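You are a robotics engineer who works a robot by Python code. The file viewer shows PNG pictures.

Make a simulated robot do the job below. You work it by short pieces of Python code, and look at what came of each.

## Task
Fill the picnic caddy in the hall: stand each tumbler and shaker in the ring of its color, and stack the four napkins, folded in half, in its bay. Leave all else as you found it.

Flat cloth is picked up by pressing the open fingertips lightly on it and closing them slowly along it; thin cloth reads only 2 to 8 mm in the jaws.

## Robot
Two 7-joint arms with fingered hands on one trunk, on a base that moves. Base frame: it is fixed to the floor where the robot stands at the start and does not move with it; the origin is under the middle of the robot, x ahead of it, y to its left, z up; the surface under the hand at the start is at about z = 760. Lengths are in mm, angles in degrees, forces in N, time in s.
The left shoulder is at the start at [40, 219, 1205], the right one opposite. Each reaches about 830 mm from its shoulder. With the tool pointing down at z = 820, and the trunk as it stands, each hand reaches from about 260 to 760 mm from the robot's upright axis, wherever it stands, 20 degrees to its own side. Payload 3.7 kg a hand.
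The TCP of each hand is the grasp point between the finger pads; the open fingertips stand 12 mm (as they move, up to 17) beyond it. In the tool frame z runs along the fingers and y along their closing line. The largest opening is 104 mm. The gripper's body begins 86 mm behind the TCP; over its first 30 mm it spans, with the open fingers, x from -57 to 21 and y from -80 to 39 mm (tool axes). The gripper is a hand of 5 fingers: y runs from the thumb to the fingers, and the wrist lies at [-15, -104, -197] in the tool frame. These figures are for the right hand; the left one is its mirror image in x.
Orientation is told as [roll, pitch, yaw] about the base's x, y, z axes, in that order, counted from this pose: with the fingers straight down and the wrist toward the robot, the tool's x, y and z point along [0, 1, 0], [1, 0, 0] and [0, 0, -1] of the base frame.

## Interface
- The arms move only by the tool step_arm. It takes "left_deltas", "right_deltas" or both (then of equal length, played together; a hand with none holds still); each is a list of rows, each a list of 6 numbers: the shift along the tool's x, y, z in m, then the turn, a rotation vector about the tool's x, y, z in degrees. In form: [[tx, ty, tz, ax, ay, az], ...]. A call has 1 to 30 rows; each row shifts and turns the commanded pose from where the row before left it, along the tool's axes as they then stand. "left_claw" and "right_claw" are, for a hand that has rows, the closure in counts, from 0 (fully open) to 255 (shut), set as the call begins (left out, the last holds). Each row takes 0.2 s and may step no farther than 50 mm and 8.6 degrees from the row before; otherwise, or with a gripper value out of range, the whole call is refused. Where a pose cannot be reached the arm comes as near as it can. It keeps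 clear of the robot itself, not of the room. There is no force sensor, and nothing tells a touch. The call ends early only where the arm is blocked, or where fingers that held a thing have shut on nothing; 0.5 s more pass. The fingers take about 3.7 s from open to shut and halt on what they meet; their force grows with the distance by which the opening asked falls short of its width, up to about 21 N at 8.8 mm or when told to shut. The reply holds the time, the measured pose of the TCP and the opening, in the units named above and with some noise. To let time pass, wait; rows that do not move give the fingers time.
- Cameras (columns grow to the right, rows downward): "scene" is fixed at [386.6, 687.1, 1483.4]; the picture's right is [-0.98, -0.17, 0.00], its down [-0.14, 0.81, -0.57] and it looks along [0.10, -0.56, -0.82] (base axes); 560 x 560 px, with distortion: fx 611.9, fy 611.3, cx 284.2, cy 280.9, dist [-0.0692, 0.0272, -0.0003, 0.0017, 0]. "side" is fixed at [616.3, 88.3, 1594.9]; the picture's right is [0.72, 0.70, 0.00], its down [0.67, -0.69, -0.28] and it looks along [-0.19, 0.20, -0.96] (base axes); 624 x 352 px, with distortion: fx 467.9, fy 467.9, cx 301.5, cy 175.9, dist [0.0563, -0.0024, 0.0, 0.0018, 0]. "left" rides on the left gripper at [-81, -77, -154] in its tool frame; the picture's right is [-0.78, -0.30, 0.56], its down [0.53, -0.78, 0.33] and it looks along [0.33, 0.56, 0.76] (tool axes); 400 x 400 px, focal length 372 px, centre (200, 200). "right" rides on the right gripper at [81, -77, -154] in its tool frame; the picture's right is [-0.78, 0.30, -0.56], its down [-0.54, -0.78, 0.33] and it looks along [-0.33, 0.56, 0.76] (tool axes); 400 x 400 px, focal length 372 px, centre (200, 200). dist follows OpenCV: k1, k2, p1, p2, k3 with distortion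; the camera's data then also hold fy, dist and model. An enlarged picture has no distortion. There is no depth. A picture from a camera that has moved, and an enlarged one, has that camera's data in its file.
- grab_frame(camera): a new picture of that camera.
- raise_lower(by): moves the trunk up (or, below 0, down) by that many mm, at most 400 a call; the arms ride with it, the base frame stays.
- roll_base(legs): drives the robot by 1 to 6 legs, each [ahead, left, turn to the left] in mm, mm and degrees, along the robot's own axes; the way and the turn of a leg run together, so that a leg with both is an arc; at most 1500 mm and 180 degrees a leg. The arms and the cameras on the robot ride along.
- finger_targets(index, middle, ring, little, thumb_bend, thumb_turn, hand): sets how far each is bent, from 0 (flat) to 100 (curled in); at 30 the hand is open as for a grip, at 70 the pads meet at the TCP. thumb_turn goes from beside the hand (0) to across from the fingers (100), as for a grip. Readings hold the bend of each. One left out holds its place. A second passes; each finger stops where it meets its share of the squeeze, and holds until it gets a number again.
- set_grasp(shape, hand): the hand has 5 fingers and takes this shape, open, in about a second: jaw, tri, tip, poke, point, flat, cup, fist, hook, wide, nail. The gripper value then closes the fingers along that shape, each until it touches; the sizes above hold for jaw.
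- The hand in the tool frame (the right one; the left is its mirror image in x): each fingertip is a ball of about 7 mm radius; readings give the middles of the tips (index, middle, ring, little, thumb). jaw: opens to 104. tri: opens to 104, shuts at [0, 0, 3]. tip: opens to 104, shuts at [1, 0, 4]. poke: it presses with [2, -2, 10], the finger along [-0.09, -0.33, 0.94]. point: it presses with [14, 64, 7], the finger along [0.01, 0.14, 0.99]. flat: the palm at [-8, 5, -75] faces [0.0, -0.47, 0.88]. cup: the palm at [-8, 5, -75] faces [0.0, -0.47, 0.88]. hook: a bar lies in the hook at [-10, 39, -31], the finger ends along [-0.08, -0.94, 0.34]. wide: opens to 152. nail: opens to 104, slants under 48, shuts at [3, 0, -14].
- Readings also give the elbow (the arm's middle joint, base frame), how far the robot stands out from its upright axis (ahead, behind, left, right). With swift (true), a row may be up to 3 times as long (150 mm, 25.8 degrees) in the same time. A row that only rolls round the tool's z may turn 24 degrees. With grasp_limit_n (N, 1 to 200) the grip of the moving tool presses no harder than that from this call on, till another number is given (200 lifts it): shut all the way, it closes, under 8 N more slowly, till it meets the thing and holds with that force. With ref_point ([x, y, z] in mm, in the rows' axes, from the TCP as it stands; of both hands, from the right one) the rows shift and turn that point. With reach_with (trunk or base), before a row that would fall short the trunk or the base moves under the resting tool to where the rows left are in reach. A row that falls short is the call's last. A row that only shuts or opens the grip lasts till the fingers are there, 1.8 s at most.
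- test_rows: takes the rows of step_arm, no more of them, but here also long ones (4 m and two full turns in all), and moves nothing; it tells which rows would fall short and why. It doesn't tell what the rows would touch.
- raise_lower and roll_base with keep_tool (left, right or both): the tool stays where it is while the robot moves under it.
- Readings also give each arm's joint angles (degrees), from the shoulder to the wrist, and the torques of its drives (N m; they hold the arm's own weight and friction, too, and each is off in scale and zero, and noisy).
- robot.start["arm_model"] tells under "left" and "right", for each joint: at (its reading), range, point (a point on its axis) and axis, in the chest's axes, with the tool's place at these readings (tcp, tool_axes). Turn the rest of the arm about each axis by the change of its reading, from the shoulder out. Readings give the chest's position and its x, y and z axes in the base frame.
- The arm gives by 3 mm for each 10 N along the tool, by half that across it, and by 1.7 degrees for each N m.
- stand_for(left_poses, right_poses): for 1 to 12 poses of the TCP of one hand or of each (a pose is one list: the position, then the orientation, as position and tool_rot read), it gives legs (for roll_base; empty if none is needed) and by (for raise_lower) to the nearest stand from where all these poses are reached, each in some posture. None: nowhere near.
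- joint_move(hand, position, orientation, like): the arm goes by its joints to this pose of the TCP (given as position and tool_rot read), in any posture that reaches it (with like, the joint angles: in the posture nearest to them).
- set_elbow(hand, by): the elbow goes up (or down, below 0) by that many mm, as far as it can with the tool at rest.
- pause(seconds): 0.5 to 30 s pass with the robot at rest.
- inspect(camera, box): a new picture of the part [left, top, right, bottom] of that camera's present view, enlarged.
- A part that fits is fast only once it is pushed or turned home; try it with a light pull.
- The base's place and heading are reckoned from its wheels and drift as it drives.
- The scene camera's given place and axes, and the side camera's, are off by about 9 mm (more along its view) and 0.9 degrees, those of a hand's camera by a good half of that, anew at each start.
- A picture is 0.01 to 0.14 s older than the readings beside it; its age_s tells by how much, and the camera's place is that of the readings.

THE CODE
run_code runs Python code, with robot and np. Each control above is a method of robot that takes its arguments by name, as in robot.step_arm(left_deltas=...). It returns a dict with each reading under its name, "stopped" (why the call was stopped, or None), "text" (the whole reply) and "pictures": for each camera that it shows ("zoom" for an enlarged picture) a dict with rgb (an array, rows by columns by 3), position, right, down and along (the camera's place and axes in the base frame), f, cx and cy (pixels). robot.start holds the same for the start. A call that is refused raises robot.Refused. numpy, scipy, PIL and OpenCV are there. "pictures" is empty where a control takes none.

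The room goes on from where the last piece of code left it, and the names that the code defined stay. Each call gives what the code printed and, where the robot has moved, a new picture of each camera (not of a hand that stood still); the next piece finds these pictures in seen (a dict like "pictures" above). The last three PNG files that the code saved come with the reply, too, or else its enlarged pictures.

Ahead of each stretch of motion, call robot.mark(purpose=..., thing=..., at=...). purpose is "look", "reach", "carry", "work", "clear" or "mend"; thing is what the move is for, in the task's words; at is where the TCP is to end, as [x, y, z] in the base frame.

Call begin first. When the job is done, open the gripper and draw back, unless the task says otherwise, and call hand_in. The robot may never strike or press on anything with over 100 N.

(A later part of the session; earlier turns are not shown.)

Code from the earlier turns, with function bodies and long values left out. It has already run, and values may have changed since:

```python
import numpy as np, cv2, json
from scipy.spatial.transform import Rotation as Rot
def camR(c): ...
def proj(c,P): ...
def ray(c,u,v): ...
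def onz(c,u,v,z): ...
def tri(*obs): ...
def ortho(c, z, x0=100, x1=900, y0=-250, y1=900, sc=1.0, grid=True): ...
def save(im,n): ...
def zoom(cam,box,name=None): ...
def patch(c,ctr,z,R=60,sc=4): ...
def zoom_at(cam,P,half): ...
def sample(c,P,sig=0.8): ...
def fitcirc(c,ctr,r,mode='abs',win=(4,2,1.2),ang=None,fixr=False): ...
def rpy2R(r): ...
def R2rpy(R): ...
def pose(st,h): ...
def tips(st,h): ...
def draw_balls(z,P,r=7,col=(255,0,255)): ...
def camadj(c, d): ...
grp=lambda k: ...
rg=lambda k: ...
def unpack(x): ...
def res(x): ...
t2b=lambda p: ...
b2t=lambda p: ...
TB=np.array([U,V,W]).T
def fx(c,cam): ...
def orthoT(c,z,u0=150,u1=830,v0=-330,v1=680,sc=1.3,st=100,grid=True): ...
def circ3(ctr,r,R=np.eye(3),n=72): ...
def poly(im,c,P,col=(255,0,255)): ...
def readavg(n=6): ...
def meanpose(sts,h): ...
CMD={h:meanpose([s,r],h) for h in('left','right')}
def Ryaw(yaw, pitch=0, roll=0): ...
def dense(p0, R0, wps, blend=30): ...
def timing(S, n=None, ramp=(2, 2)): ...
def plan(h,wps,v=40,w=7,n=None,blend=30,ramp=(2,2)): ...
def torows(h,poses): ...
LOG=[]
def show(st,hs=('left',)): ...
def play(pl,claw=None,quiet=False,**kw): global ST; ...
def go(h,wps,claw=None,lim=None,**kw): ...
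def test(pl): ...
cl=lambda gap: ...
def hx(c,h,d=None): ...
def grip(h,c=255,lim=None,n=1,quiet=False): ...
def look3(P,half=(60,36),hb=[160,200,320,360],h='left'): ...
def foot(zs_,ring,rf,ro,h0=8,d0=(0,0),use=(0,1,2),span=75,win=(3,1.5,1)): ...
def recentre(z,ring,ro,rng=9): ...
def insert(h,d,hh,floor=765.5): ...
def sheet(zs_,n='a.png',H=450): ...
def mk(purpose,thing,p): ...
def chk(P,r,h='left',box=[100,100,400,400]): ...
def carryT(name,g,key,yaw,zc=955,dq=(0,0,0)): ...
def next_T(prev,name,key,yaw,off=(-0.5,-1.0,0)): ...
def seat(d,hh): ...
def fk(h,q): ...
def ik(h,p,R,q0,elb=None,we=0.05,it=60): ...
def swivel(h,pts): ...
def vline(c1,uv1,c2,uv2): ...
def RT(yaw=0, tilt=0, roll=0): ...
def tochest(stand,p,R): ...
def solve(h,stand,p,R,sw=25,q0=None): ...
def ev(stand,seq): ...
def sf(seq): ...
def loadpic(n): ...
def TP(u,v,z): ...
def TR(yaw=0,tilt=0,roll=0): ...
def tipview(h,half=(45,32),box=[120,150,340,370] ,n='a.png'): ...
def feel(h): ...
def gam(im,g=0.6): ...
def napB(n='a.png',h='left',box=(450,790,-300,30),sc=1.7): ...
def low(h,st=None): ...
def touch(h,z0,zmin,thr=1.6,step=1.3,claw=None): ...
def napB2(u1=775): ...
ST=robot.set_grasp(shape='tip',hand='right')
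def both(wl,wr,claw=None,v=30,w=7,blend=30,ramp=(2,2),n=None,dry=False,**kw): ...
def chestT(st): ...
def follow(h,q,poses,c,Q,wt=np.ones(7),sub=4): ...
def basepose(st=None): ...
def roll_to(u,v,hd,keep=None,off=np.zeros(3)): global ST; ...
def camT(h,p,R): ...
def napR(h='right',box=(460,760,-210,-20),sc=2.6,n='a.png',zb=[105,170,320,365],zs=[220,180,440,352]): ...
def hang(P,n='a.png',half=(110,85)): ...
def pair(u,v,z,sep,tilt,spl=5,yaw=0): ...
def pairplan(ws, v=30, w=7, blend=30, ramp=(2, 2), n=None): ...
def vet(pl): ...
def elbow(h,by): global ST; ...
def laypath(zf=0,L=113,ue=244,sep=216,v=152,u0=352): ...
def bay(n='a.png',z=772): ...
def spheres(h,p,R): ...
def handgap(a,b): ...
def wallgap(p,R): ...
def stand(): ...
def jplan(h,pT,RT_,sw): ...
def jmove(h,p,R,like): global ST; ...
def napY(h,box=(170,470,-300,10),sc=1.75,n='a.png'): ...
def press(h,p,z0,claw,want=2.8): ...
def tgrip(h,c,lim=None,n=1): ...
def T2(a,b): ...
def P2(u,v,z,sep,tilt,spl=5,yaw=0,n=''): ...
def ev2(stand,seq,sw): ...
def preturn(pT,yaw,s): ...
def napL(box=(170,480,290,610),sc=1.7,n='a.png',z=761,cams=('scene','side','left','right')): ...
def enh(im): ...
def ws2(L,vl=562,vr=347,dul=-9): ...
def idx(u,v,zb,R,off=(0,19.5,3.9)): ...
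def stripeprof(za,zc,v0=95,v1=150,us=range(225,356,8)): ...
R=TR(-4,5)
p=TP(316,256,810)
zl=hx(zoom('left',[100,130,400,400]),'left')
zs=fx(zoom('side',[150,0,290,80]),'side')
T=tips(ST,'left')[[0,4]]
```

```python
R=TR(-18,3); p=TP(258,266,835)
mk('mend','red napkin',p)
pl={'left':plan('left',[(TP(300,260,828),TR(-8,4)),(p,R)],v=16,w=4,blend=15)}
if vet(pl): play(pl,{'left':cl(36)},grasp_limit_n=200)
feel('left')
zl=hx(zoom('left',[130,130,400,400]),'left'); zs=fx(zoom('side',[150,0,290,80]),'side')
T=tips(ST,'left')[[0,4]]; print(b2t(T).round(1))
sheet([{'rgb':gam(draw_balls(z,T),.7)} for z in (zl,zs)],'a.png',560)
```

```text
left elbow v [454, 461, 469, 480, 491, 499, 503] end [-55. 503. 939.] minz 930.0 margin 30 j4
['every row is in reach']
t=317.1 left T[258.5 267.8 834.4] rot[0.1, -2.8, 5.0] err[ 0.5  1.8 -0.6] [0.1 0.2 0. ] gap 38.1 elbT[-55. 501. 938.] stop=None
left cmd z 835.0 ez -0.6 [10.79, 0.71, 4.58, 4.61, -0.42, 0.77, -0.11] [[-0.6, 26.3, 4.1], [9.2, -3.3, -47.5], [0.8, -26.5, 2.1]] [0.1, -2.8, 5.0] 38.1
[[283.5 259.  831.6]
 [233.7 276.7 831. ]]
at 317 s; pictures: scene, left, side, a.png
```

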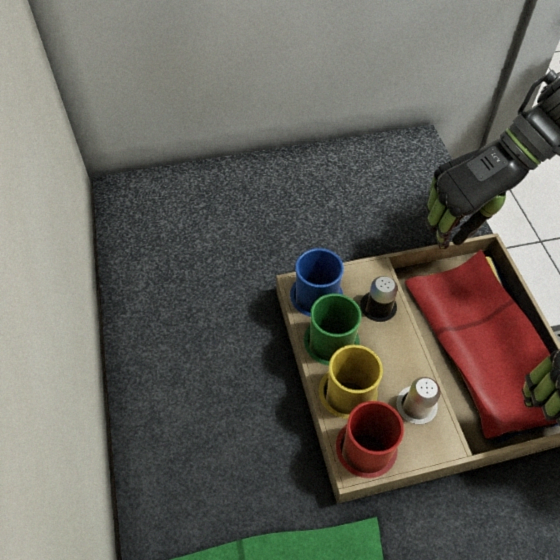

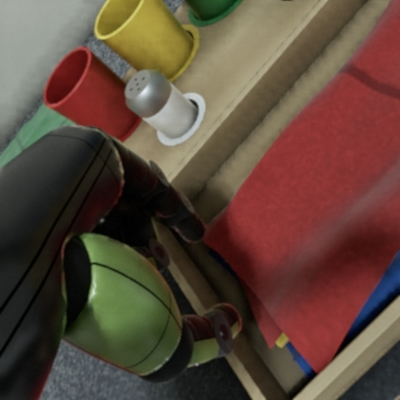

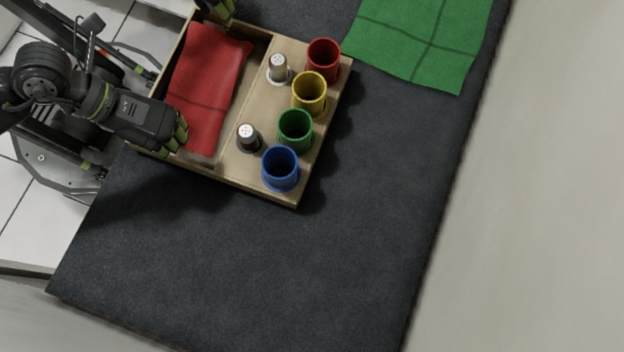

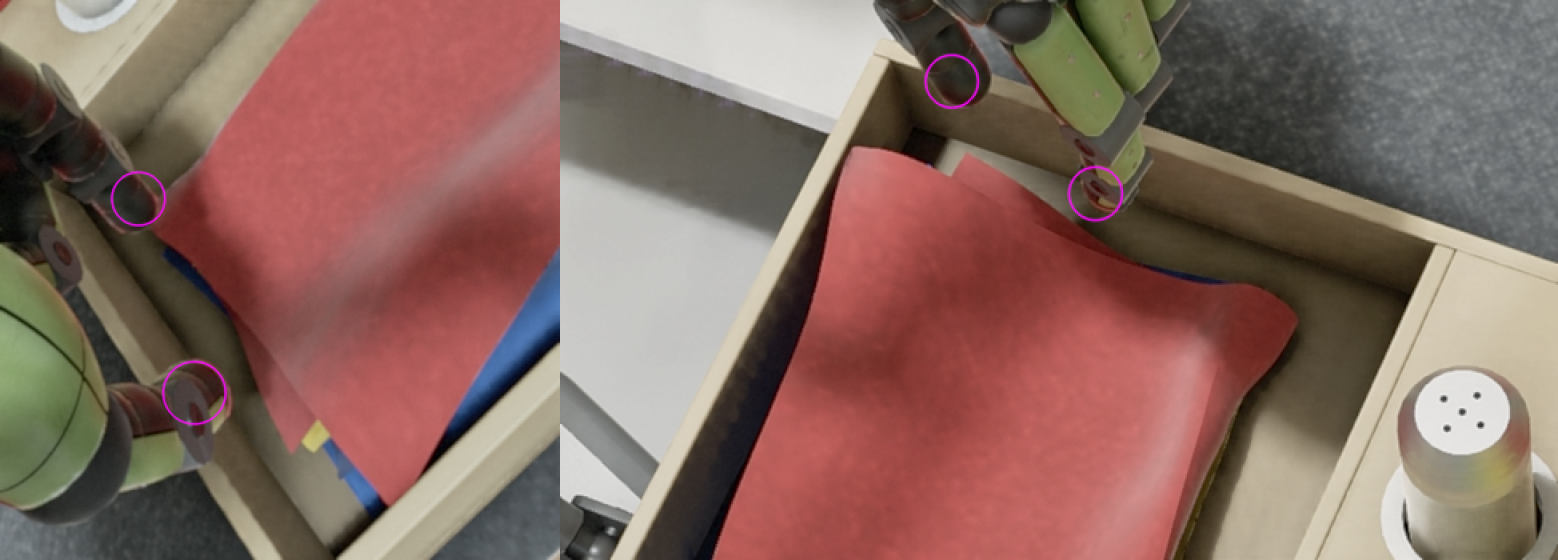

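```python
k1=400/560; k2=350/560
def t2(a,b): 
    P,e=tri((zl,a[0]*k1,a[1]*k1),(zs,(b[0]-560)*k2,b[1]*k2)); return b2t(P).round(1),e
print('top corner',t2((388,507),(852,148)))
print('bottom corner',t2((292,453),(965,153)))
print('nose corner',t2((158,228),(1297,318)))
# edges: match curves
def curve(ptsL,ptsS):
    ps=np.array(ptsS,float); ps=np.vstack([np.linspace(ps[i],ps[i+1],20) for i in range(len(ps)-1)])
    for a in ptsL:
        best=min(((tri((zl,a[0]*k1,a[1]*k1),(zs,(b[0]-560)*k2,b[1]*k2))) for b in ps),key=lambda x:x[1][0]); print('  ',b2t(best[0]).round(1),best[1])
print('top edge'); curve([(360,470),(330,435),(300,400),(270,360),(240,322),(200,275)],[(852,148),(900,153),(950,177),(1000,203),(1060,236),(1140,264),(1200,282),(1250,284),(1297,318)])
print('bottom edge'); curve([(275,420),(255,380),(240,340)],[(965,153),(1020,185),(1080,228),(1140,264)])
for n,px in (('yellow',(312,445)),('blue',(340,478)),('blue2',(372,515))):
    print(n,[b2t(onz(zl,px[0]*k1,px[1]*k1,z)).round().tolist() for z in (768,778,788)])
z2=hx(zoom('left',[230,280,350,400]),'left'); z3=fx(zoom('side',[180,10,250,50]),'side'); z4=fx(zoom('scene',[460,350,560,450]),'scene')
sheet([{'rgb':gam(z['rgb'],.7)} for z in (z2,z3,z4)],'a.png',450)
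```

```text
top corner (array([198.8, 268.1, 793.1]), [0.5, 0.5])
bottom corner (array([225.3, 281.8, 785.6]), [0.9, 0.9])
nose corner (array([324.9, 279.4, 762.7]), [1.2, 1.2])
top edge
   [206.2 265.3 801. ] [0.1, 0.1]
   [215.  264.8 805. ] [0.0, 0.0]
   [227.  266.2 801.6] [0.0, 0.0]
   [244.  268.2 792.2] [0.0, 0.0]
   [265.  271.5 779.6] [0.0, 0.0]
   [287.8 272.9 777.4] [0.0, 0.0]
bottom edge
   [230.2 276.4 796.2] [0.5, 0.5]
   [235.8 270.3 808.3] [0.0, 0.0]
   [240.7 264.3 819. ] [0.2, 0.2]
yellow [[229.0, 280.0, 768.0], [225.0, 277.0, 778.0], [222.0, 275.0, 788.0]]
blue [[217.0, 280.0, 768.0], [215.0, 277.0, 778.0], [212.0, 274.0, 788.0]]
blue2 [[205.0, 279.0, 768.0], [203.0, 276.0, 778.0], [201.0, 273.0, 788.0]]
at 317 s; pictures: a.png
```

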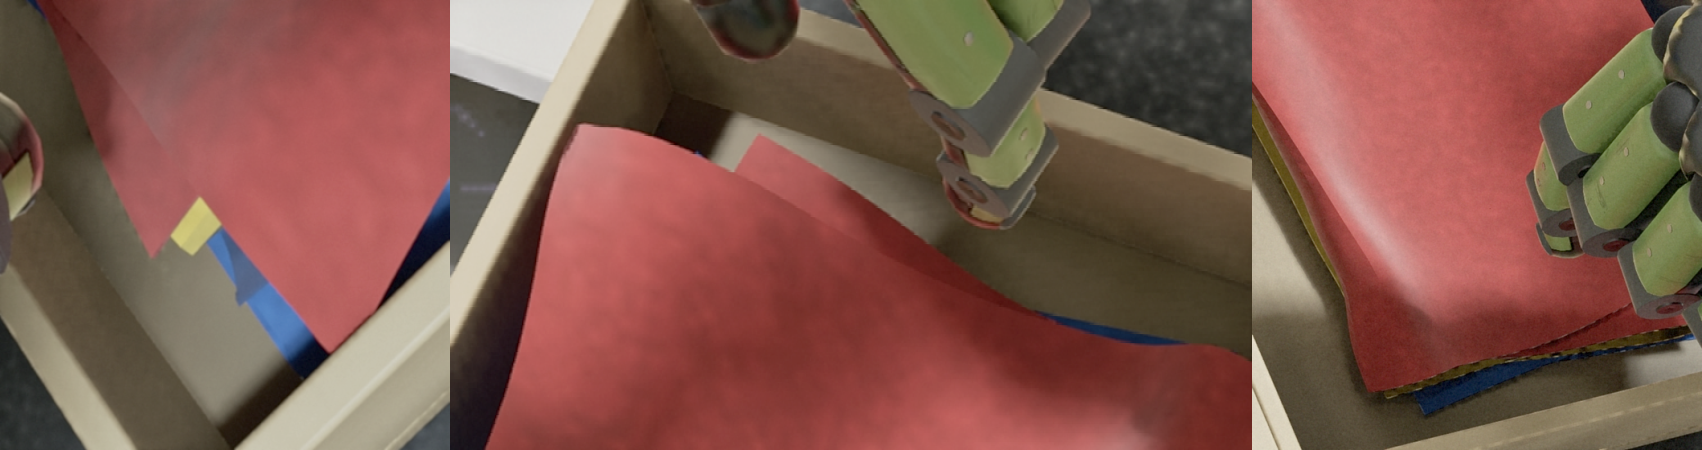

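```python
G=[]
for s in LOG:
    if 'left_fingertips' in s:
        t=s['left_fingertips']
        if t[1][2]<-35: G.append((s['left_finger_gap'],*t[0],*t[4]))
G=np.array(sorted(G)); 
for g in G[::max(1,len(G)//40)]: print(g.round(1))
```

```text
[ 0.  -2.2  3.2  3.8  1.7 -7.5  4.4]
[ 0.  -2.1  2.8  4.   0.5 -5.9  2.2]
[ 0.  -1.4  5.9  5.7  2.4 -7.6  3.5]
[ 0.  -1.4  5.9  5.7  2.4 -7.6  3.5]
[ 0.  -1.4  5.9  5.7  2.4 -7.6  3.5]
[ 0.  -0.8  7.9  4.8  0.7 -9.9  5.3]
[ 0.  -0.6  5.3  4.1  2.3 -9.1  4.3]
[ 0.   0.2 12.   5.3  0.5 -2.2  4.2]
[ 0.   0.4 12.4  4.8  0.4 -4.3  4.4]
[  4.   -0.4  10.8   4.9   0.1 -11.2   2.3]
[  4.6  -0.4  10.8   4.9   0.1 -11.8   3.2]
[  5.7  -0.4  10.8   4.9   0.2 -11.9   2.6]
[  7.2  -0.4  10.8   4.9   0.2 -11.9   2.6]
[ 8.1 -1.   7.7  3.2 -0.6 -6.7  1.1]
[ 8.1 -1.   7.7  3.2 -0.6 -6.7  1.1]
[ 8.1 -1.   7.7  3.2 -0.6 -6.7  1.1]
[ 8.1 -1.   7.7  3.2 -0.6 -6.7  1.1]
[11.4 -0.4 10.   3.1 -0.6 -6.7  1.1]
[14.6 -1.4  9.3  1.8 -0.7 -6.8  1.2]
[14.6 -1.4  9.3  1.8 -0.7 -6.8  1.2]
[14.6 -1.4  9.3  1.8 -0.7 -6.8  1.2]
[14.6 -1.4  9.3  1.8 -0.7 -6.8  1.2]
[14.6 -1.4  9.3  1.8 -0.7 -6.8  1.2]
[14.6 -1.4  9.3  1.8 -0.7 -6.8  1.2]
[14.6 -1.4  9.3  1.8 -0.7 -6.8  1.2]
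[14.6 -1.4  9.3  1.8 -0.7 -6.8  1.2]
[14.6 -1.4  9.3  1.8 -0.7 -6.8  1.2]
[14.6 -1.4  9.3  1.8 -0.7 -6.8  1.2]
[14.6 -1.4  9.3  1.8 -0.7 -6.8  1.2]
[14.6 -1.4  9.3  1.8 -0.7 -6.8  1.2]
[14.7 -1.4  9.3  1.8 -0.7 -6.8  1.2]
[ 15.9   0.5  15.7   4.1  -0.5 -17.2   3.2]
[ 17.5  -0.1  16.    4.2  -0.6 -16.3   2.6]
[ 20.4  -1.2  12.4   1.4  -1.4 -10.3   0.8]
[ 22.4  -2.    9.1   1.9  -0.6 -13.3   0.9]
[ 23.5  -0.2  18.9   3.7   0.3 -20.3   3.4]
[ 24.    0.3  18.4   3.6   0.5 -19.5   2.5]
[ 24.    0.3  18.4   3.6   0.5 -19.5   2.5]
[ 24.    0.3  18.4   3.6   0.5 -19.5   2.5]
[ 25.3   0.1  18.6   3.5  -0.1 -20.6   3.2]
[ 25.9   0.7  20.1   4.2  -0.5 -20.8   3.5]
[ 26.1   0.7  20.1   4.2  -0.5 -20.8   3.5]
[ 29.5  -0.3  21.5   3.9   0.4 -22.1   3.5]
[ 30.4  -0.5  20.9   3.9   0.  -21.9   3. ]
[ 31.1  -1.4  17.8   1.6  -0.7 -15.    1. ]
[ 38.1  -0.6  26.3   4.1   0.8 -26.5   2.1]
[ 43.6   0.5  28.    3.9  -0.1 -29.4   3.3]
[ 43.7  -0.2  29.    3.3  -0.1 -29.4   3.3]
[ 43.7  -0.2  29.    3.3  -0.1 -29.4   3.3]
[ 44.1  -0.9  28.9   3.6  -0.1 -29.4   3.3]
[ 44.8  -0.4  29.5   3.4   0.4 -30.8   2.4]
[ 44.9   0.6  29.1   4.1   0.  -30.9   3.3]
[ 46.    0.1  30.    4.4  -0.4 -30.7   1.8]
[ 50.7   0.3  33.2   3.7   0.1 -34.3   2.8]
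[ 55.8  -0.5  35.9   3.5  -0.7 -37.4   3. ]
[ 56.   -0.5  35.9   3.5  -0.7 -37.4   3. ]
[ 57.2   0.3  35.8   4.2  -0.8 -36.6   3.5]
at 317 s; pictures: none, as the robot has not moved
```

```python
def Rlean(yaw,tilt,lean):   # lean about the tool's closing line
    return TR(yaw,tilt)@Rot.from_euler('y',lean,degrees=True).as_matrix()
def thpose(u,v,zb,yaw,gap,dz=2.0,lean=8):
    th=np.array([0,-(gap+14)/2-.3,3.0]); ix=np.array([0,(gap+14)/2-.7,3.9])
    best=min(np.arange(-3,12,.1),key=lambda t:abs((Rlean(yaw,t,lean)@(ix-th))[2]-dz))
    R=Rlean(yaw,best,lean); p=TP(u,v,zb+7)-R@th
    return p,R,b2t(p+R@ix),best
p,R,ixp,tl=thpose(233,277,797,-27,26)
print(b2t(p).round(1),ixp.round(1),tl,'wrist',b2t(p+R@np.array([15,-104,-197.])).round(),'z axis',(TB.T@R[:,2]).round(2))
pl={'left':plan('left',[(p,R)],v=10,w=4)}
print(vet(pl))
```

```text
[250.7 267.5 808.4] [268.3 259.2 806. ] 4.200000000000006 wrist [140. 310. 997.] z axis [ 0.13  0.09 -0.99]
left elbow v [502, 505, 508, 511, 512] end [-66. 512. 940.] minz 938.0 margin 31 j4
['every row is in reach']
True
at 317 s; pictures: scene, side
```

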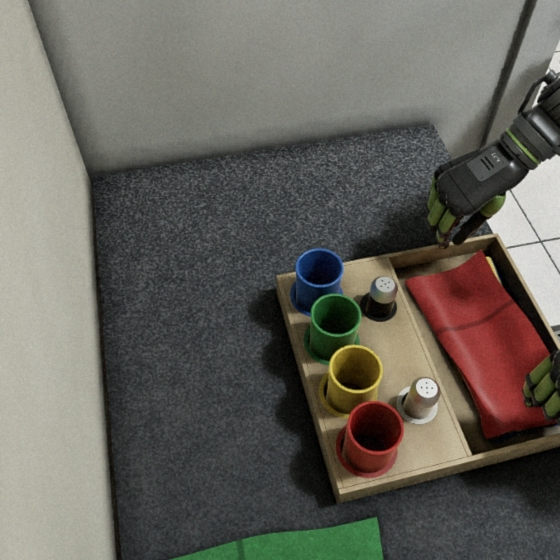

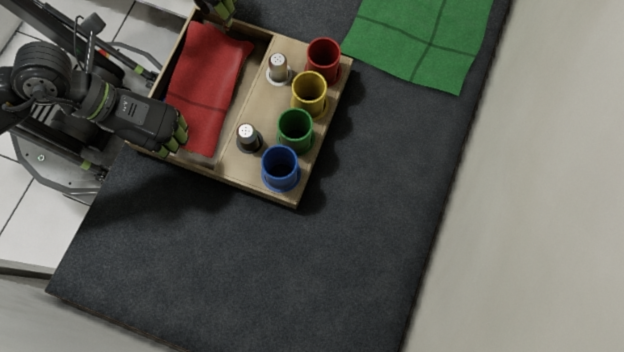

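```python
mk('mend','red napkin',p)
play(pl,{'left':cl(26)})
feel('left'); print(low('left'))
def lv(n='a.png',bl=[150,200,350,400],bs=[170,0,275,60],bsc=[450,340,560,450]):
    global zl,zs,zsc
    zl=hx(zoom('left',bl),'left'); zs=fx(zoom('side',bs),'side'); zsc=fx(zoom('scene',bsc),'scene')
    T=tips(ST,'left')[[0,4]]; print(b2t(T).round(1))
    sheet([{'rgb':gam(draw_balls(z,T),.7)} for z in (zl,zs,zsc)],n,500)
lv()
```

```text
t=318.4 left T[251.3 269.2 807.8] rot[7.8, -4.4, -4.0] err[ 0.6  1.7 -0.6] [-0.2 -0.2 -0. ] gap 23.3 elbT[-67. 514. 939.] stop=None
left cmd z 808.4 ez -0.6 [9.19, 1.78, 4.87, 4.78, -0.48, 0.81, -0.12] [[0.1, 21.1, 3.7], [9.2, -3.3, -47.5], [0.1, -21.6, 3.4]] [7.8, -4.4, -4.0] 23.3
bottoms idx 798.8 thumb 795.8
[[270.5 260.1 805.8]
 [232.6 279.4 802.8]]
at 318 s; pictures: scene, left, side, a.png
```

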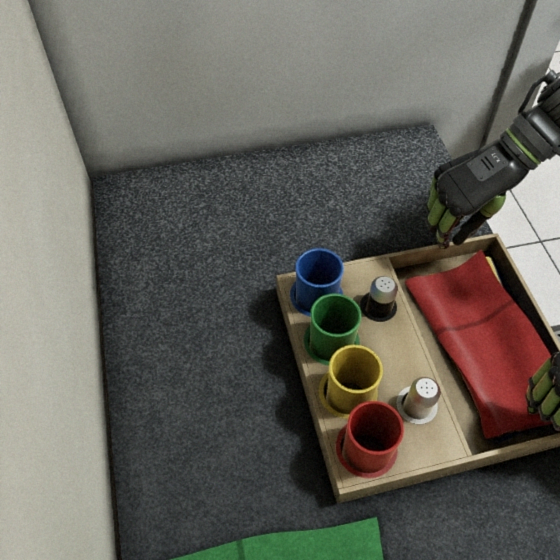

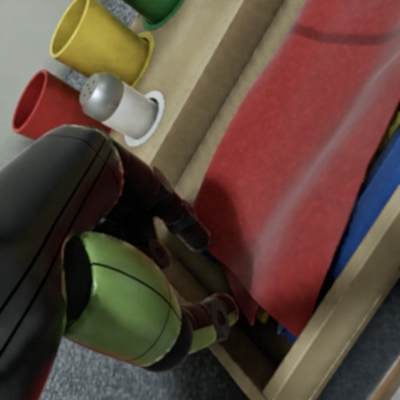

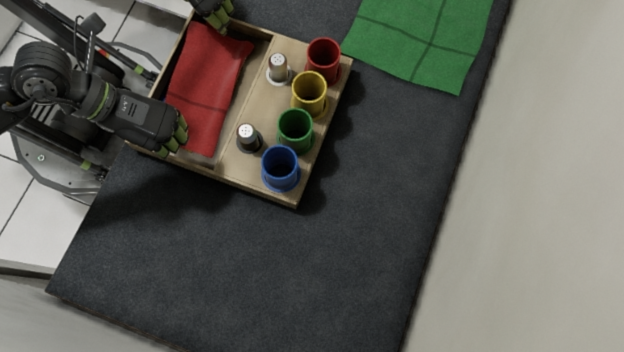

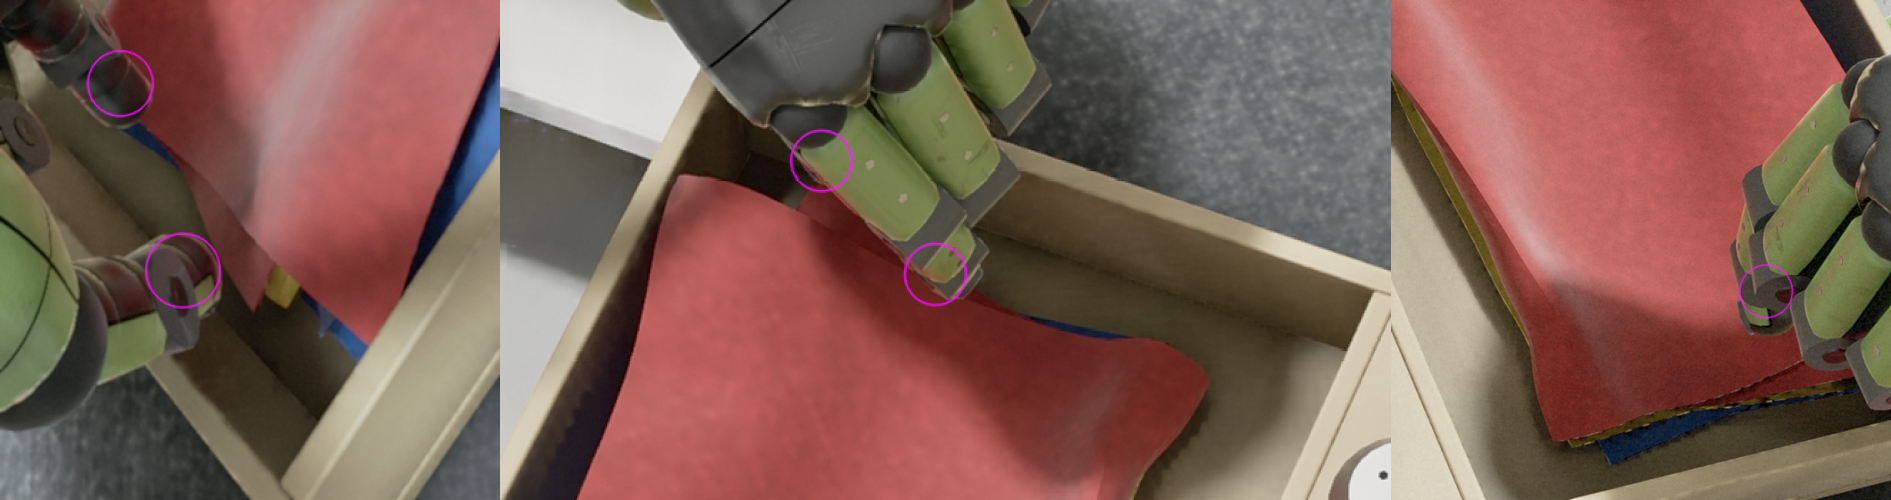

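```python
k=400/500
for n,px in (('bottom corner',(252,311)),('strip outer',(222,262)),('strip outer2',(200,210)),('top edge',(272,262)),('top edge2',(245,232)),('top edge3',(210,190)),('top corner',(368,347))):
    print(n,[b2t(onz(zl,px[0]*k,px[1]*k,z)).round(1).tolist() for z in (778,786,794)])
print('real thumb',b2t(onz(zl,178*k,280*k,802.8)).round(1),'real idx',b2t(onz(zl,117*k,95*k,805.8)).round(1))
k2=zsc['rgb'].shape[0]/500
for n,px in (('top left edge',(1800-1391,333)),('top left edge',(1700-1391,385)),('bottom',(1830-1391,375))):
    print(n,[b2t(onz(zsc,px[0]*k2,px[1]*k2,z)).round(1).tolist() for z in (772,778,786)])
```

```text
bottom corner [[230.5, 284.3, 778.0], [225.6, 281.3, 786.0], [220.8, 278.2, 794.0]]
strip outer [[243.1, 281.7, 778.0], [237.6, 278.7, 786.0], [232.2, 275.8, 794.0]]
strip outer2 [[255.5, 276.9, 778.0], [249.5, 274.2, 786.0], [243.4, 271.5, 794.0]]
top edge [[232.9, 273.8, 778.0], [227.9, 271.2, 786.0], [222.9, 268.6, 794.0]]
top edge2 [[242.4, 273.2, 778.0], [236.9, 270.7, 786.0], [231.5, 268.1, 794.0]]
top edge3 [[256.2, 271.9, 778.0], [250.1, 269.4, 786.0], [244.0, 266.9, 794.0]]
top corner [[206.2, 272.5, 778.0], [202.5, 270.0, 786.0], [198.8, 267.5, 794.0]]
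real thumb [232.2 281.4 802.8] real idx [269.4 262.5 805.8]
top left edge [[248.8, 262.8, 772.0], [252.1, 264.6, 778.0], [256.4, 267.0, 786.0]]
top left edge [[282.7, 270.5, 772.0], [285.6, 272.3, 778.0], [289.5, 274.6, 786.0]]
bottom [[246.4, 275.9, 772.0], [249.7, 277.6, 778.0], [254.0, 279.8, 786.0]]
at 318 s; pictures: none, as the robot has not moved
```

```python
p0,R=CMD['left']; t0=b2t(p0)
R2=Rlean(-27,3.2,8)
p=TP(t0[0],t0[1]-6.5,t0[2]-25.5)
mk('mend','red napkin',p)
go('left',[(TP(t0[0],t0[1]-6.5,t0[2]-4),R2),(p,R2)],v=6,w=3,blend=3)
feel('left'); print(low('left')); lv()
```

```text
t=320.3 left T[251.2 262.1 784. ] rot[7.9, -3.4, -4.0] err[0.5 1.1 1.1] [-0.1 -0.2 -0. ] gap 24.1 elbT[-70. 504. 934.] stop=None
left cmd z 782.9 ez 1.1 [9.21, 0.8, 4.19, 3.66, -0.34, 0.49, -0.13] [[0.5, 19.7, 4.1], [9.2, -3.3, -47.5], [0.1, -21.6, 3.4]] [7.9, -3.4, -4.0] 24.1
bottoms idx 774.2 thumb 772.4
[[269.4 254.  781.2]
 [232.4 272.3 779.4]]
at 320 s; pictures: scene, left, side, a.png
```

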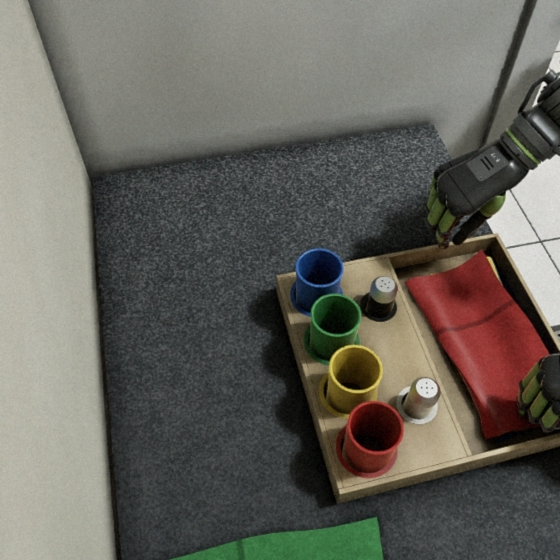

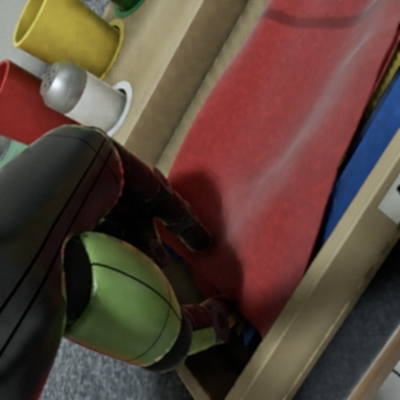

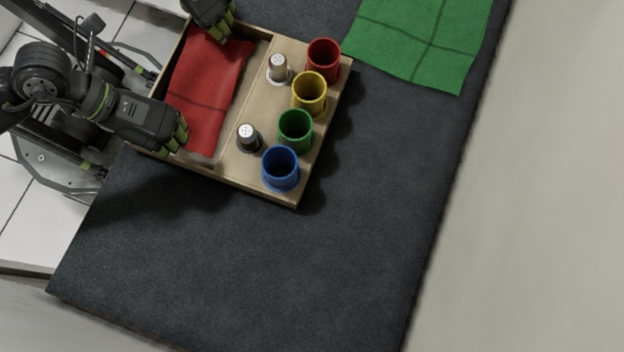

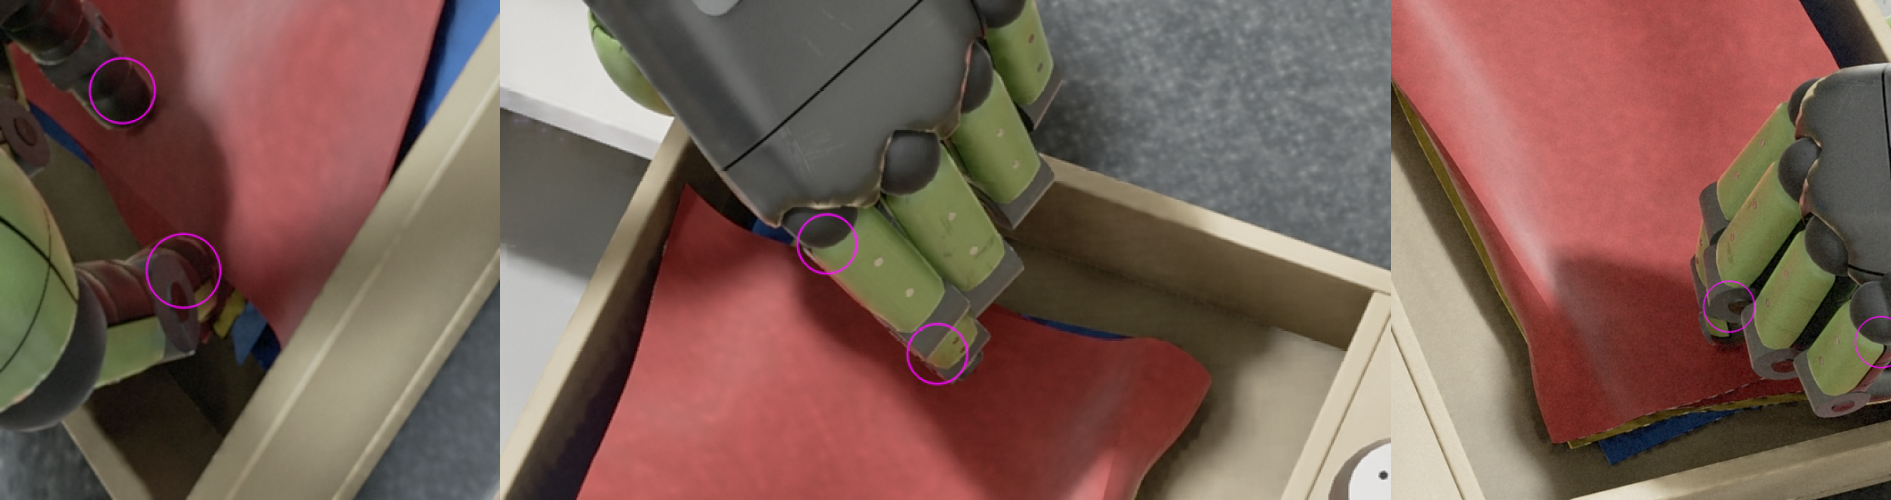

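```python
z1=hx(zoom('left',[170,260,290,380]),'left'); z2=fx(zoom('scene',[480,370,560,450]),'scene'); z3=fx(zoom('side',[175,10,245,50]),'side')
sheet([{'rgb':gam(z['rgb'],.5)} for z in (z1,z2,z3)],'a.png',520)
print(ST['text'][:1500])
```

```text
time_s: 320.3
left_position: [128.8, 339.4, 784.0]
left_tool_rot: [7.9, -3.4, -4.0]
left_finger_gap: 24.1
left_shape: tip
left_bend: [59.0, 93.0, 95.0, 96.0, 60.0, 100.0]
left_fingertips: [[0.5, 19.7, 4.1], [9.2, -3.3, -47.5], [25.7, -6.4, -54.6], [37.1, -8.0, -62.0], [0.1, -21.6, 3.4]]
left_joint angles: [16.3, 26.9, -41.1, 108.5, 11.5, -65.5, 18.7]
left_joint torques: [9.21, 0.8, 4.19, 3.66, -0.34, 0.49, -0.13]
left_elbow: [-261.1, 437.0, 934.1]
right_position: [257.5, 136.8, 838.9]
right_tool_rot: [-0.1, -4.9, 31.1]
right_finger_gap: 8.2
right_shape: tip
right_bend: [67.0, 93.0, 95.0, 96.0, 67.0, 100.0]
right_fingertips: [[1.2, 10.1, 4.3], [-9.0, -3.5, -47.0], [-24.1, -7.2, -56.3], [-36.4, -8.2, -62.6], [0.7, -11.2, 2.2]]
right_joint angles: [24.6, 27.8, -40.0, 109.1, 13.0, -74.3, 37.7]
right_joint torques: [14.87, 0.62, 5.53, 3.73, -0.38, 0.73, 0.0]
right_elbow: [49.0, -200.0, 952.0]
left joints allow a turn about the tool's z of: [210.0, -80.0]
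trunk travel left (down, up): [-444.0, 28.0]
robot x, y, heading: [-251.3, 62.8, 23.0]
stands out: [540.0, 310.0, 430.0, 430.0]
chest position: [-247.9, 61.5, 1205.8]
chest axes: [[0.9213, 0.3888, -0.0012], [-0.3888, 0.9213, 0.0001], [0.0011, 0.0004, 1.0]]
at 320 s; pictures: a.png
```

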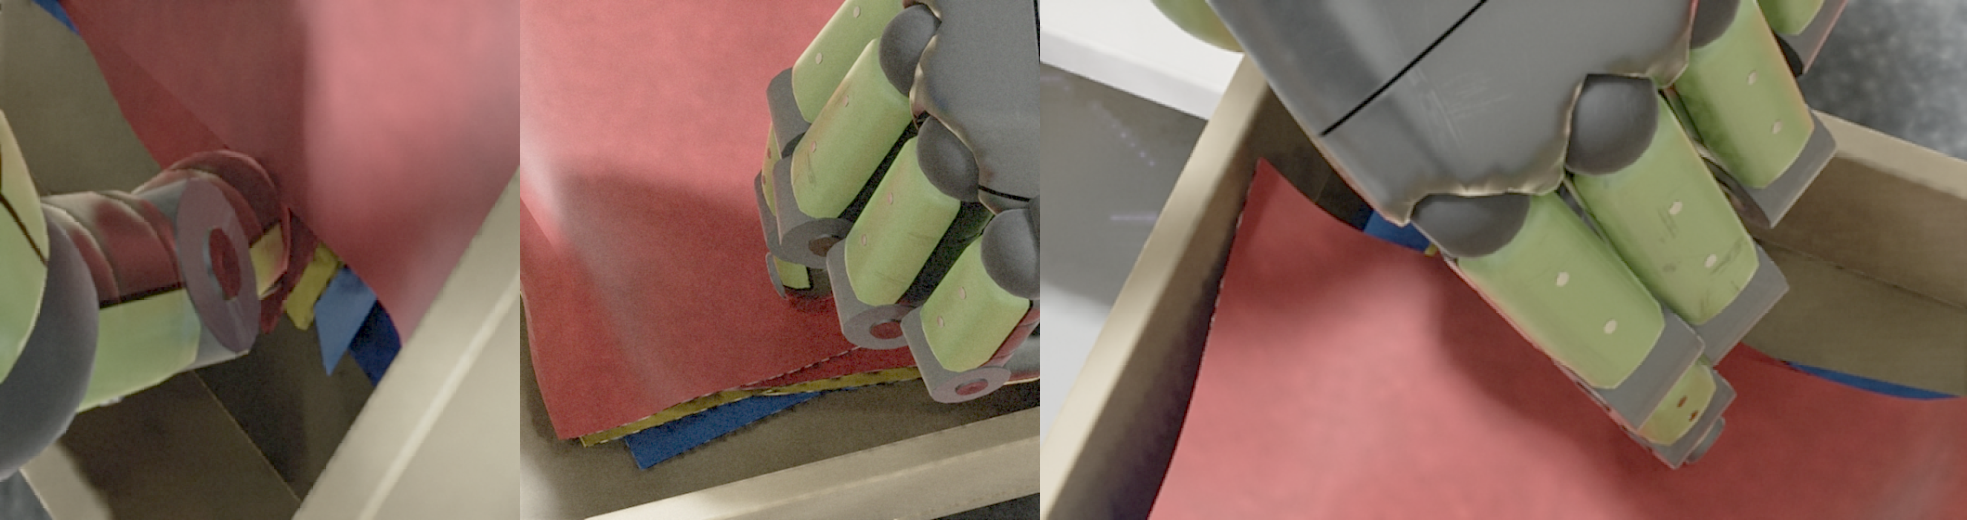

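```python
def about_thumb(dyaw=0,dtilt=0,shift=(0,0,0),th0=None,th1=None):
    p,R=CMD['left']; th0=np.array(ST['left_fingertips'][4]) if th0 is None else np.array(th0); th1=th0 if th1 is None else np.array(th1)
    c=p+R@th0+TB@np.array(shift,float)
    y=R[:,1].copy(); y[2]=0; y/=np.linalg.norm(y); ax=np.cross(y,[0,0,1])
    Rn=Rot.from_euler('z',dyaw,degrees=True).as_matrix()@Rot.from_rotvec(ax*np.radians(dtilt)).as_matrix()@R
    return c-Rn@th1,Rn
p,R=about_thumb(0,-4.5,(0,0,-.3))
print(b2t(p+np.array(ST['left_fingertips'])[[0,4]]@R.T).round(1))
go('left',[(p,R)],v=6,w=2)
feel('left'); print(low('left')); lv()
```

```text
[[268.9 253.  776.5]
 [231.9 271.3 778.1]]
t=321.7 left T[251.3 261.8 781.6] rot[7.8, 1.2, -4.0] err[0.4 0.9 0.6] [-0.2 -0.1  0. ] gap 29.0 elbT[-54. 497. 936.] stop=None
left cmd z 781.0 ez 0.6 [8.3, 0.93, 4.22, 3.84, -0.28, 0.48, -0.08] [[0.5, 19.7, 4.1], [9.2, -3.3, -47.5], [-0.2, -21.4, 2.7]] [7.8, 1.2, -4.0] 29.0
bottoms idx 770.2 thumb 772.3
[[269.2 253.9 777.2]
 [232.2 271.7 779.3]]
at 322 s; pictures: scene, left, side, a.png
```

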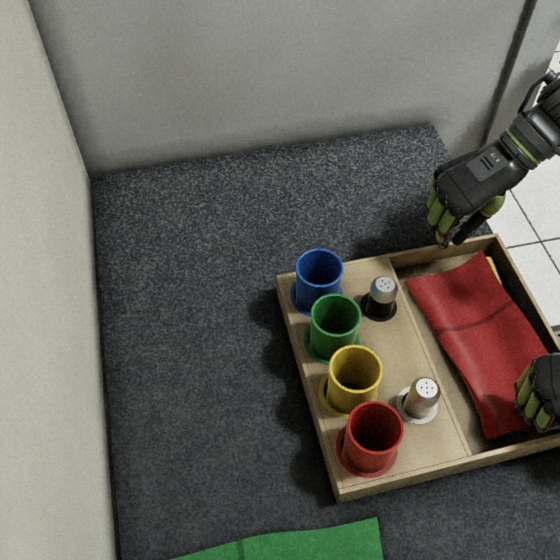

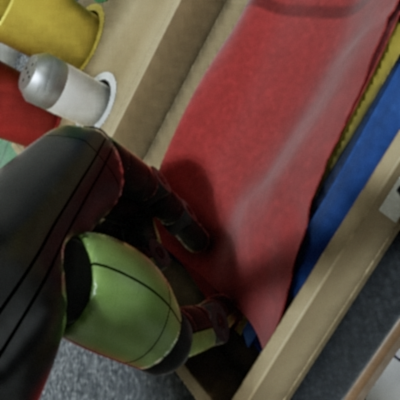

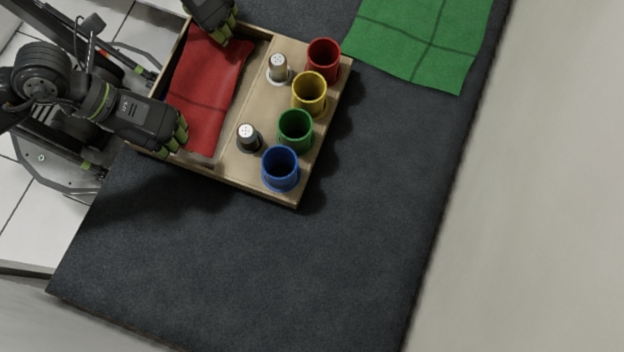

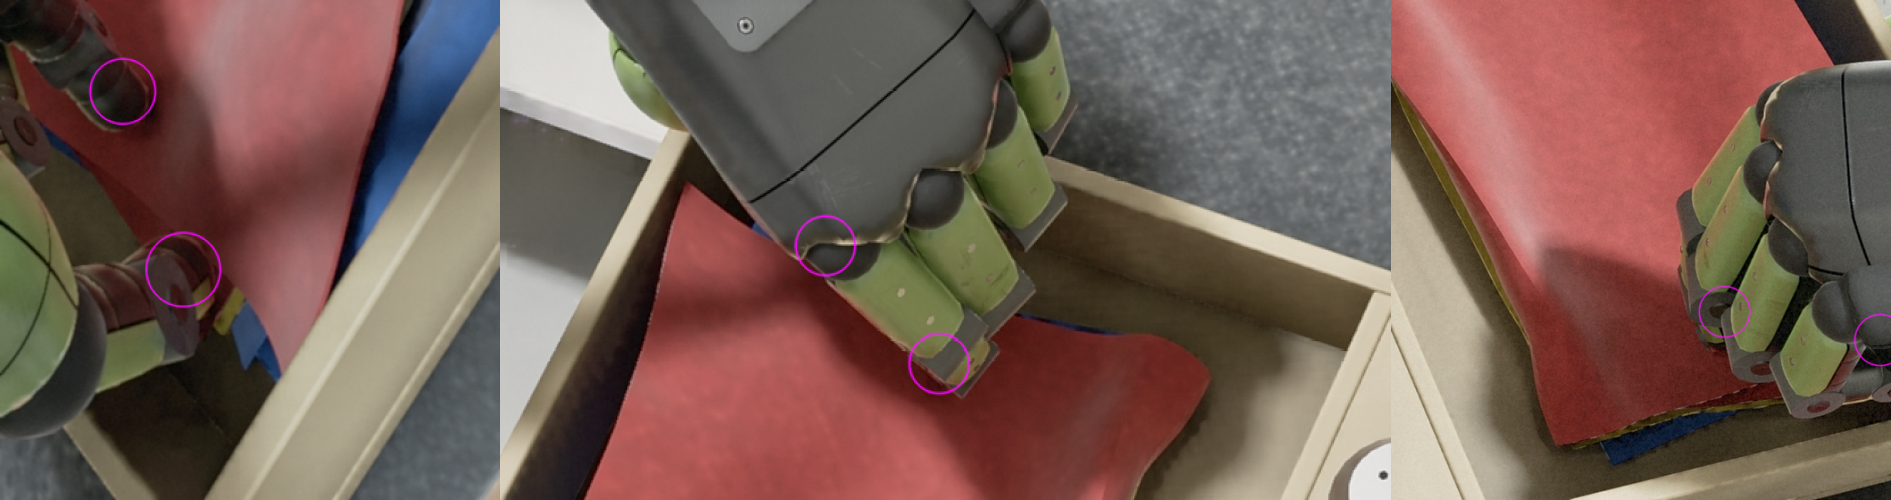

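```python
def spread(g0,g1,dyaw,shift,n):
    th=lambda g:np.array([0,-(g+14)/2-.8,3.0])
    L=[about_thumb(dyaw*(i+1)/n,0,np.array(shift)*(i+1)/n,th(g0),th(g0+(g1-g0)*(i+1)/n)) for i in range(n)]
    return L
L=spread(26,43,9,(2,0,-.8),3)
mk('mend','red napkin',L[-1][0])
play({'left':L},{'left':cl(43)})
feel('left'); print(low('left')); lv()
```

```text
t=322.9 left T[263.7 261.8 781.2] rot[8.2, 1.4, 4.8] err[1.4 0.5 1.2] [ 0.2  0.1 -0.2] gap 47.2 elbT[-49. 475. 929.] stop=None
left cmd z 780.0 ez 1.2 [9.22, 0.08, 3.52, 3.39, -0.36, 0.31, -0.13] [[-0.6, 31.1, 3.5], [9.2, -3.3, -47.5], [-0.5, -30.4, 3.3]] [8.2, 1.4, 4.8] 47.2
bottoms idx 769.9 thumb 771.6
[[293.2 252.  776.9]
 [234.8 271.3 778.6]]
at 323 s; pictures: scene, left, side, a.png
```

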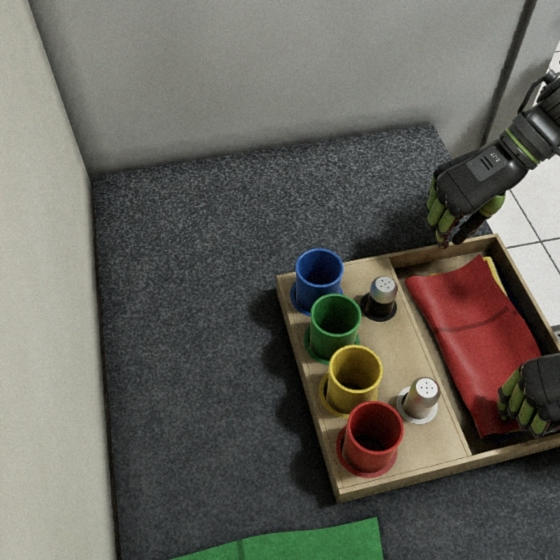

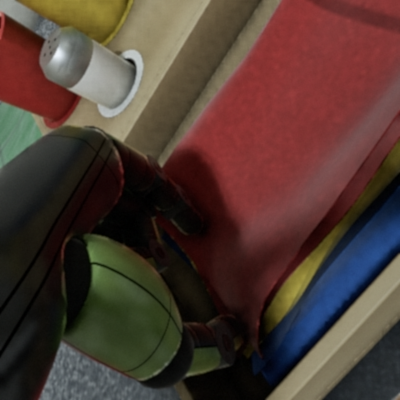

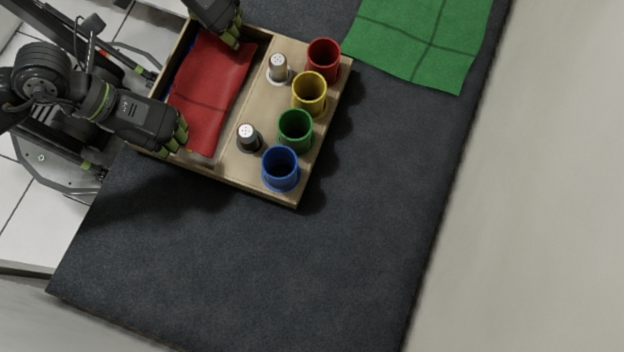

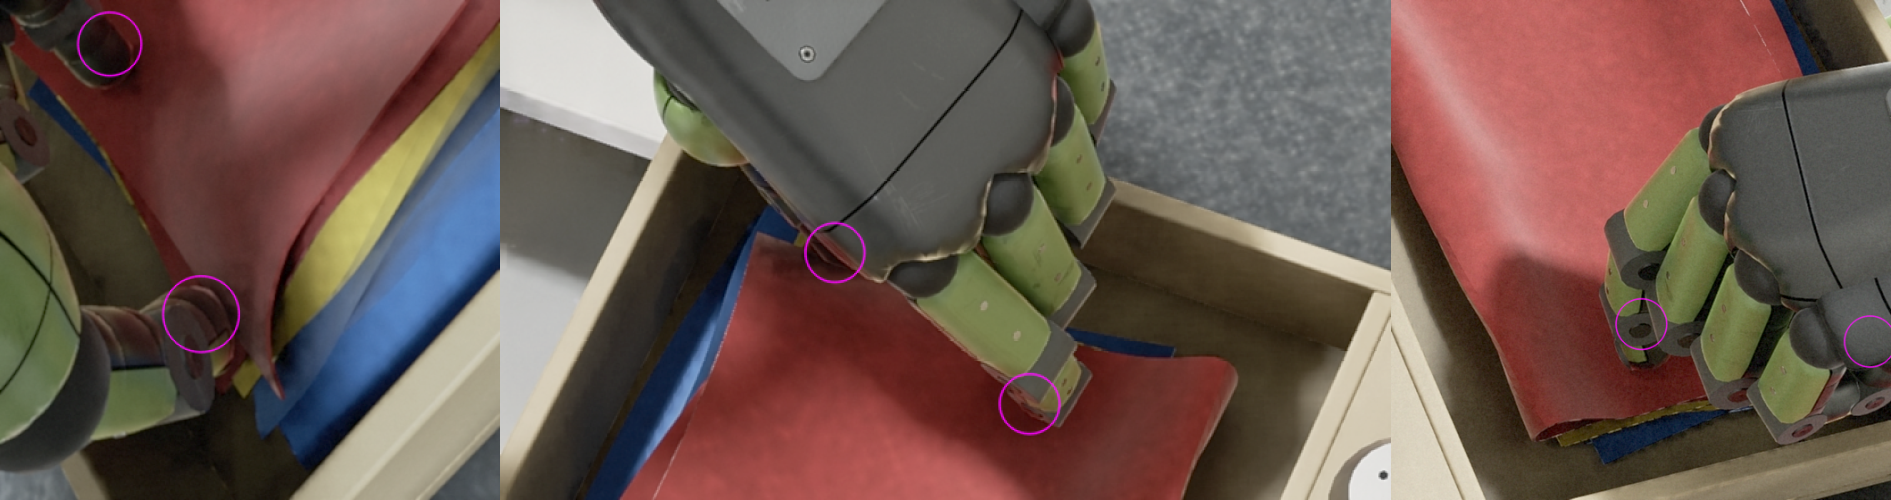

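```python
p0,R=CMD['left']; t0=b2t(p0)
p=TP(t0[0]+8,t0[1]+8,850)
mk('clear','red napkin',p)
go('left',[(TP(t0[0],t0[1]+1,815),R),(p,TR(-14,3))],v=14,w=4,blend=15)
lv(bl=[150,200,350,400],bs=[170,0,300,75])
```

```text
t=324.0 left T[263.8 263.5 809.2] rot[7.8, 1.1, 5.2] err[ -6.5  -5.8 -40.8] [ 7.2  5.  -3.7] gap 41.5 elbT[-42. 480. 934.] stop=stopped in row 4 (left hand): the held thing left the tool; the commanded pose is now the measured one
time_s: 324.0
left_position: [139.9, 345.6, 809.2]
left_tool_rot: [7.8, 1.1, 5.2]
left_finger_gap: 41.5
left_shape: tip
left_bend: [54.0, 93.0, 96.0, 96.0, 55.0, 100.0]
left_fingertips: [[-0.1, 28.2, 3.5], [9.2, -3.3, -47.5], [25.1, -7.4, -56.5], [36.5, -8.2, -61.5], [-0.1, -29.2, 3.0]]
left_joint angles: [21.5, 22.2, -40.2, 107.7, 9.6, -79.0, 24.2]
left_joint torques: [11.18, 0.78, 4.3, 4.41, -0.39, 0.51, -0.11]
left_elbow: [-226.0, 425.9, 934.0]
right_position: [257.7, 137.0, 838.8]
right_tool_rot: [0.0, -4.9, 31.1]
right_finger_gap: 8.2
right_shape: tip
right_bend: [67.0, 93.0, 95.0, 96.0, 67.0, 100.0]
right_fingertips: [[1.2, 10.1, 4.3], [-9.0, -3.5, -47.0], [-24.1, -7.2, -56.3], [-36.4, -8.2, -62.6], [0.7, -11.2, 2.2]]
right_joint angles: [24.6, 27.8, -40.0, 109.2, 13.0, -74.3, 37.7]
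right_joint torques: [14.25, 1.4, 5.43, 4.01, -0.5, 0.64, 0.07]
right_elbow: [49.1, -200.0, 952.1]
left joints allow a turn about the tool's z of: [200.0, -80.0]
trunk travel left (down, up): [-443.0, 28.0]
robot x, y, heading: [-251.3, 62.8, 23.0]
stands out: [540.0, 310.0, 400.0, 430.0]
chest position: [-247.1, 61.7, 1206.0]
chest axes: [[0.9213, 0.3888, -0.0018], [-0.3888, 0.9213, 0.0001], [0.0017, 0.0006, 1.0]]
stopped in row 4 (left hand): the held thing left the tool; the commanded pose is now the measured one
Traceback (most recent call last):
  File "code164", line 4, in <module>
    go('left',[(TP(t0[0],t0[1]+1,815),R),(p,TR(-14,3))],v=14,w=4,blend=15)
    ~~^^^^^^^^^^^^^^^^^^^^^^^^^^^^^^^^^^^^^^^^^^^^^^^^^^^^^^^^^^^^^^^^^^^^
  File "code11", line 61, in go
    return play({h:plan(h,wps,**kw)},{h:claw} if claw is not None else None,**({'grasp_limit_n':lim} if lim else {}))
  File "code11", line 58, in play
    if st['stopped']: print(st['text']); raise RuntimeError('stopped')
                                         ^^^^^^^^^^^^^^^^^^^^^^^^^^^^^
RuntimeError: stopped
at 324 s; pictures: scene, left, side
```

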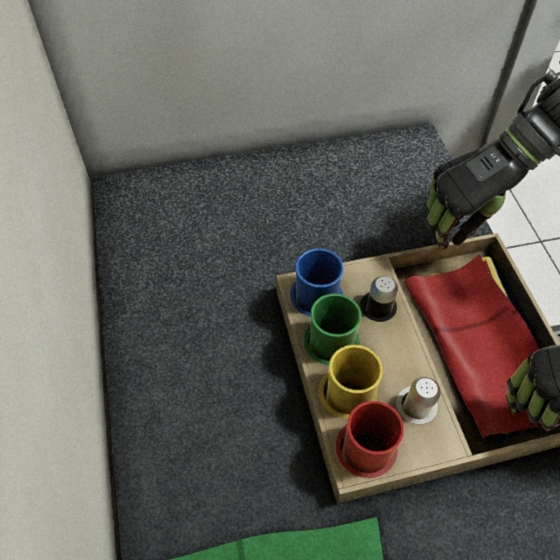

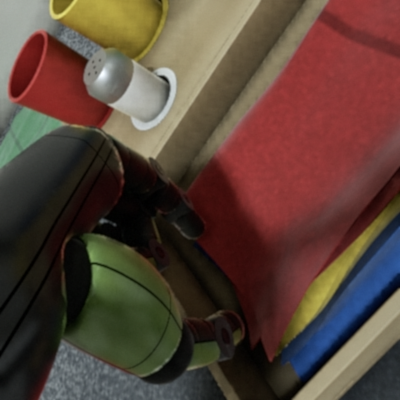

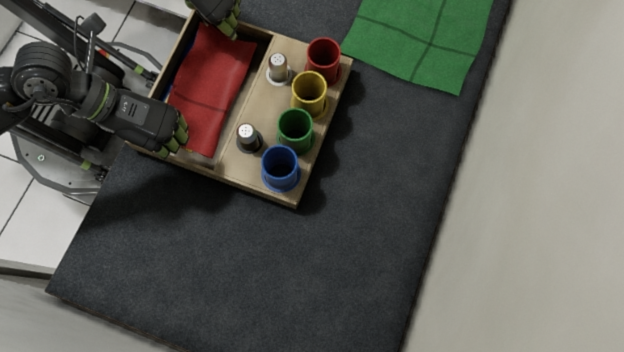

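```python
CMD['left']=pose(ST,'left')
lv(bl=[200,230,370,400],bs=[160,0,300,80])
za,zc=bay('b.png',780)
zr=hx(zoom('right',[0,150,250,400]),'right'); z5=fx(zoom('scene',[400,230,520,350]),'scene')
sheet([{'rgb':gam(z['rgb'],.7)} for z in (zr,z5)],'c.png',560)
```

```text
[[290.7 255.2 805.2]
 [236.1 272.7 806.8]]
at 324 s; pictures: a.png, b.png, c.png
```

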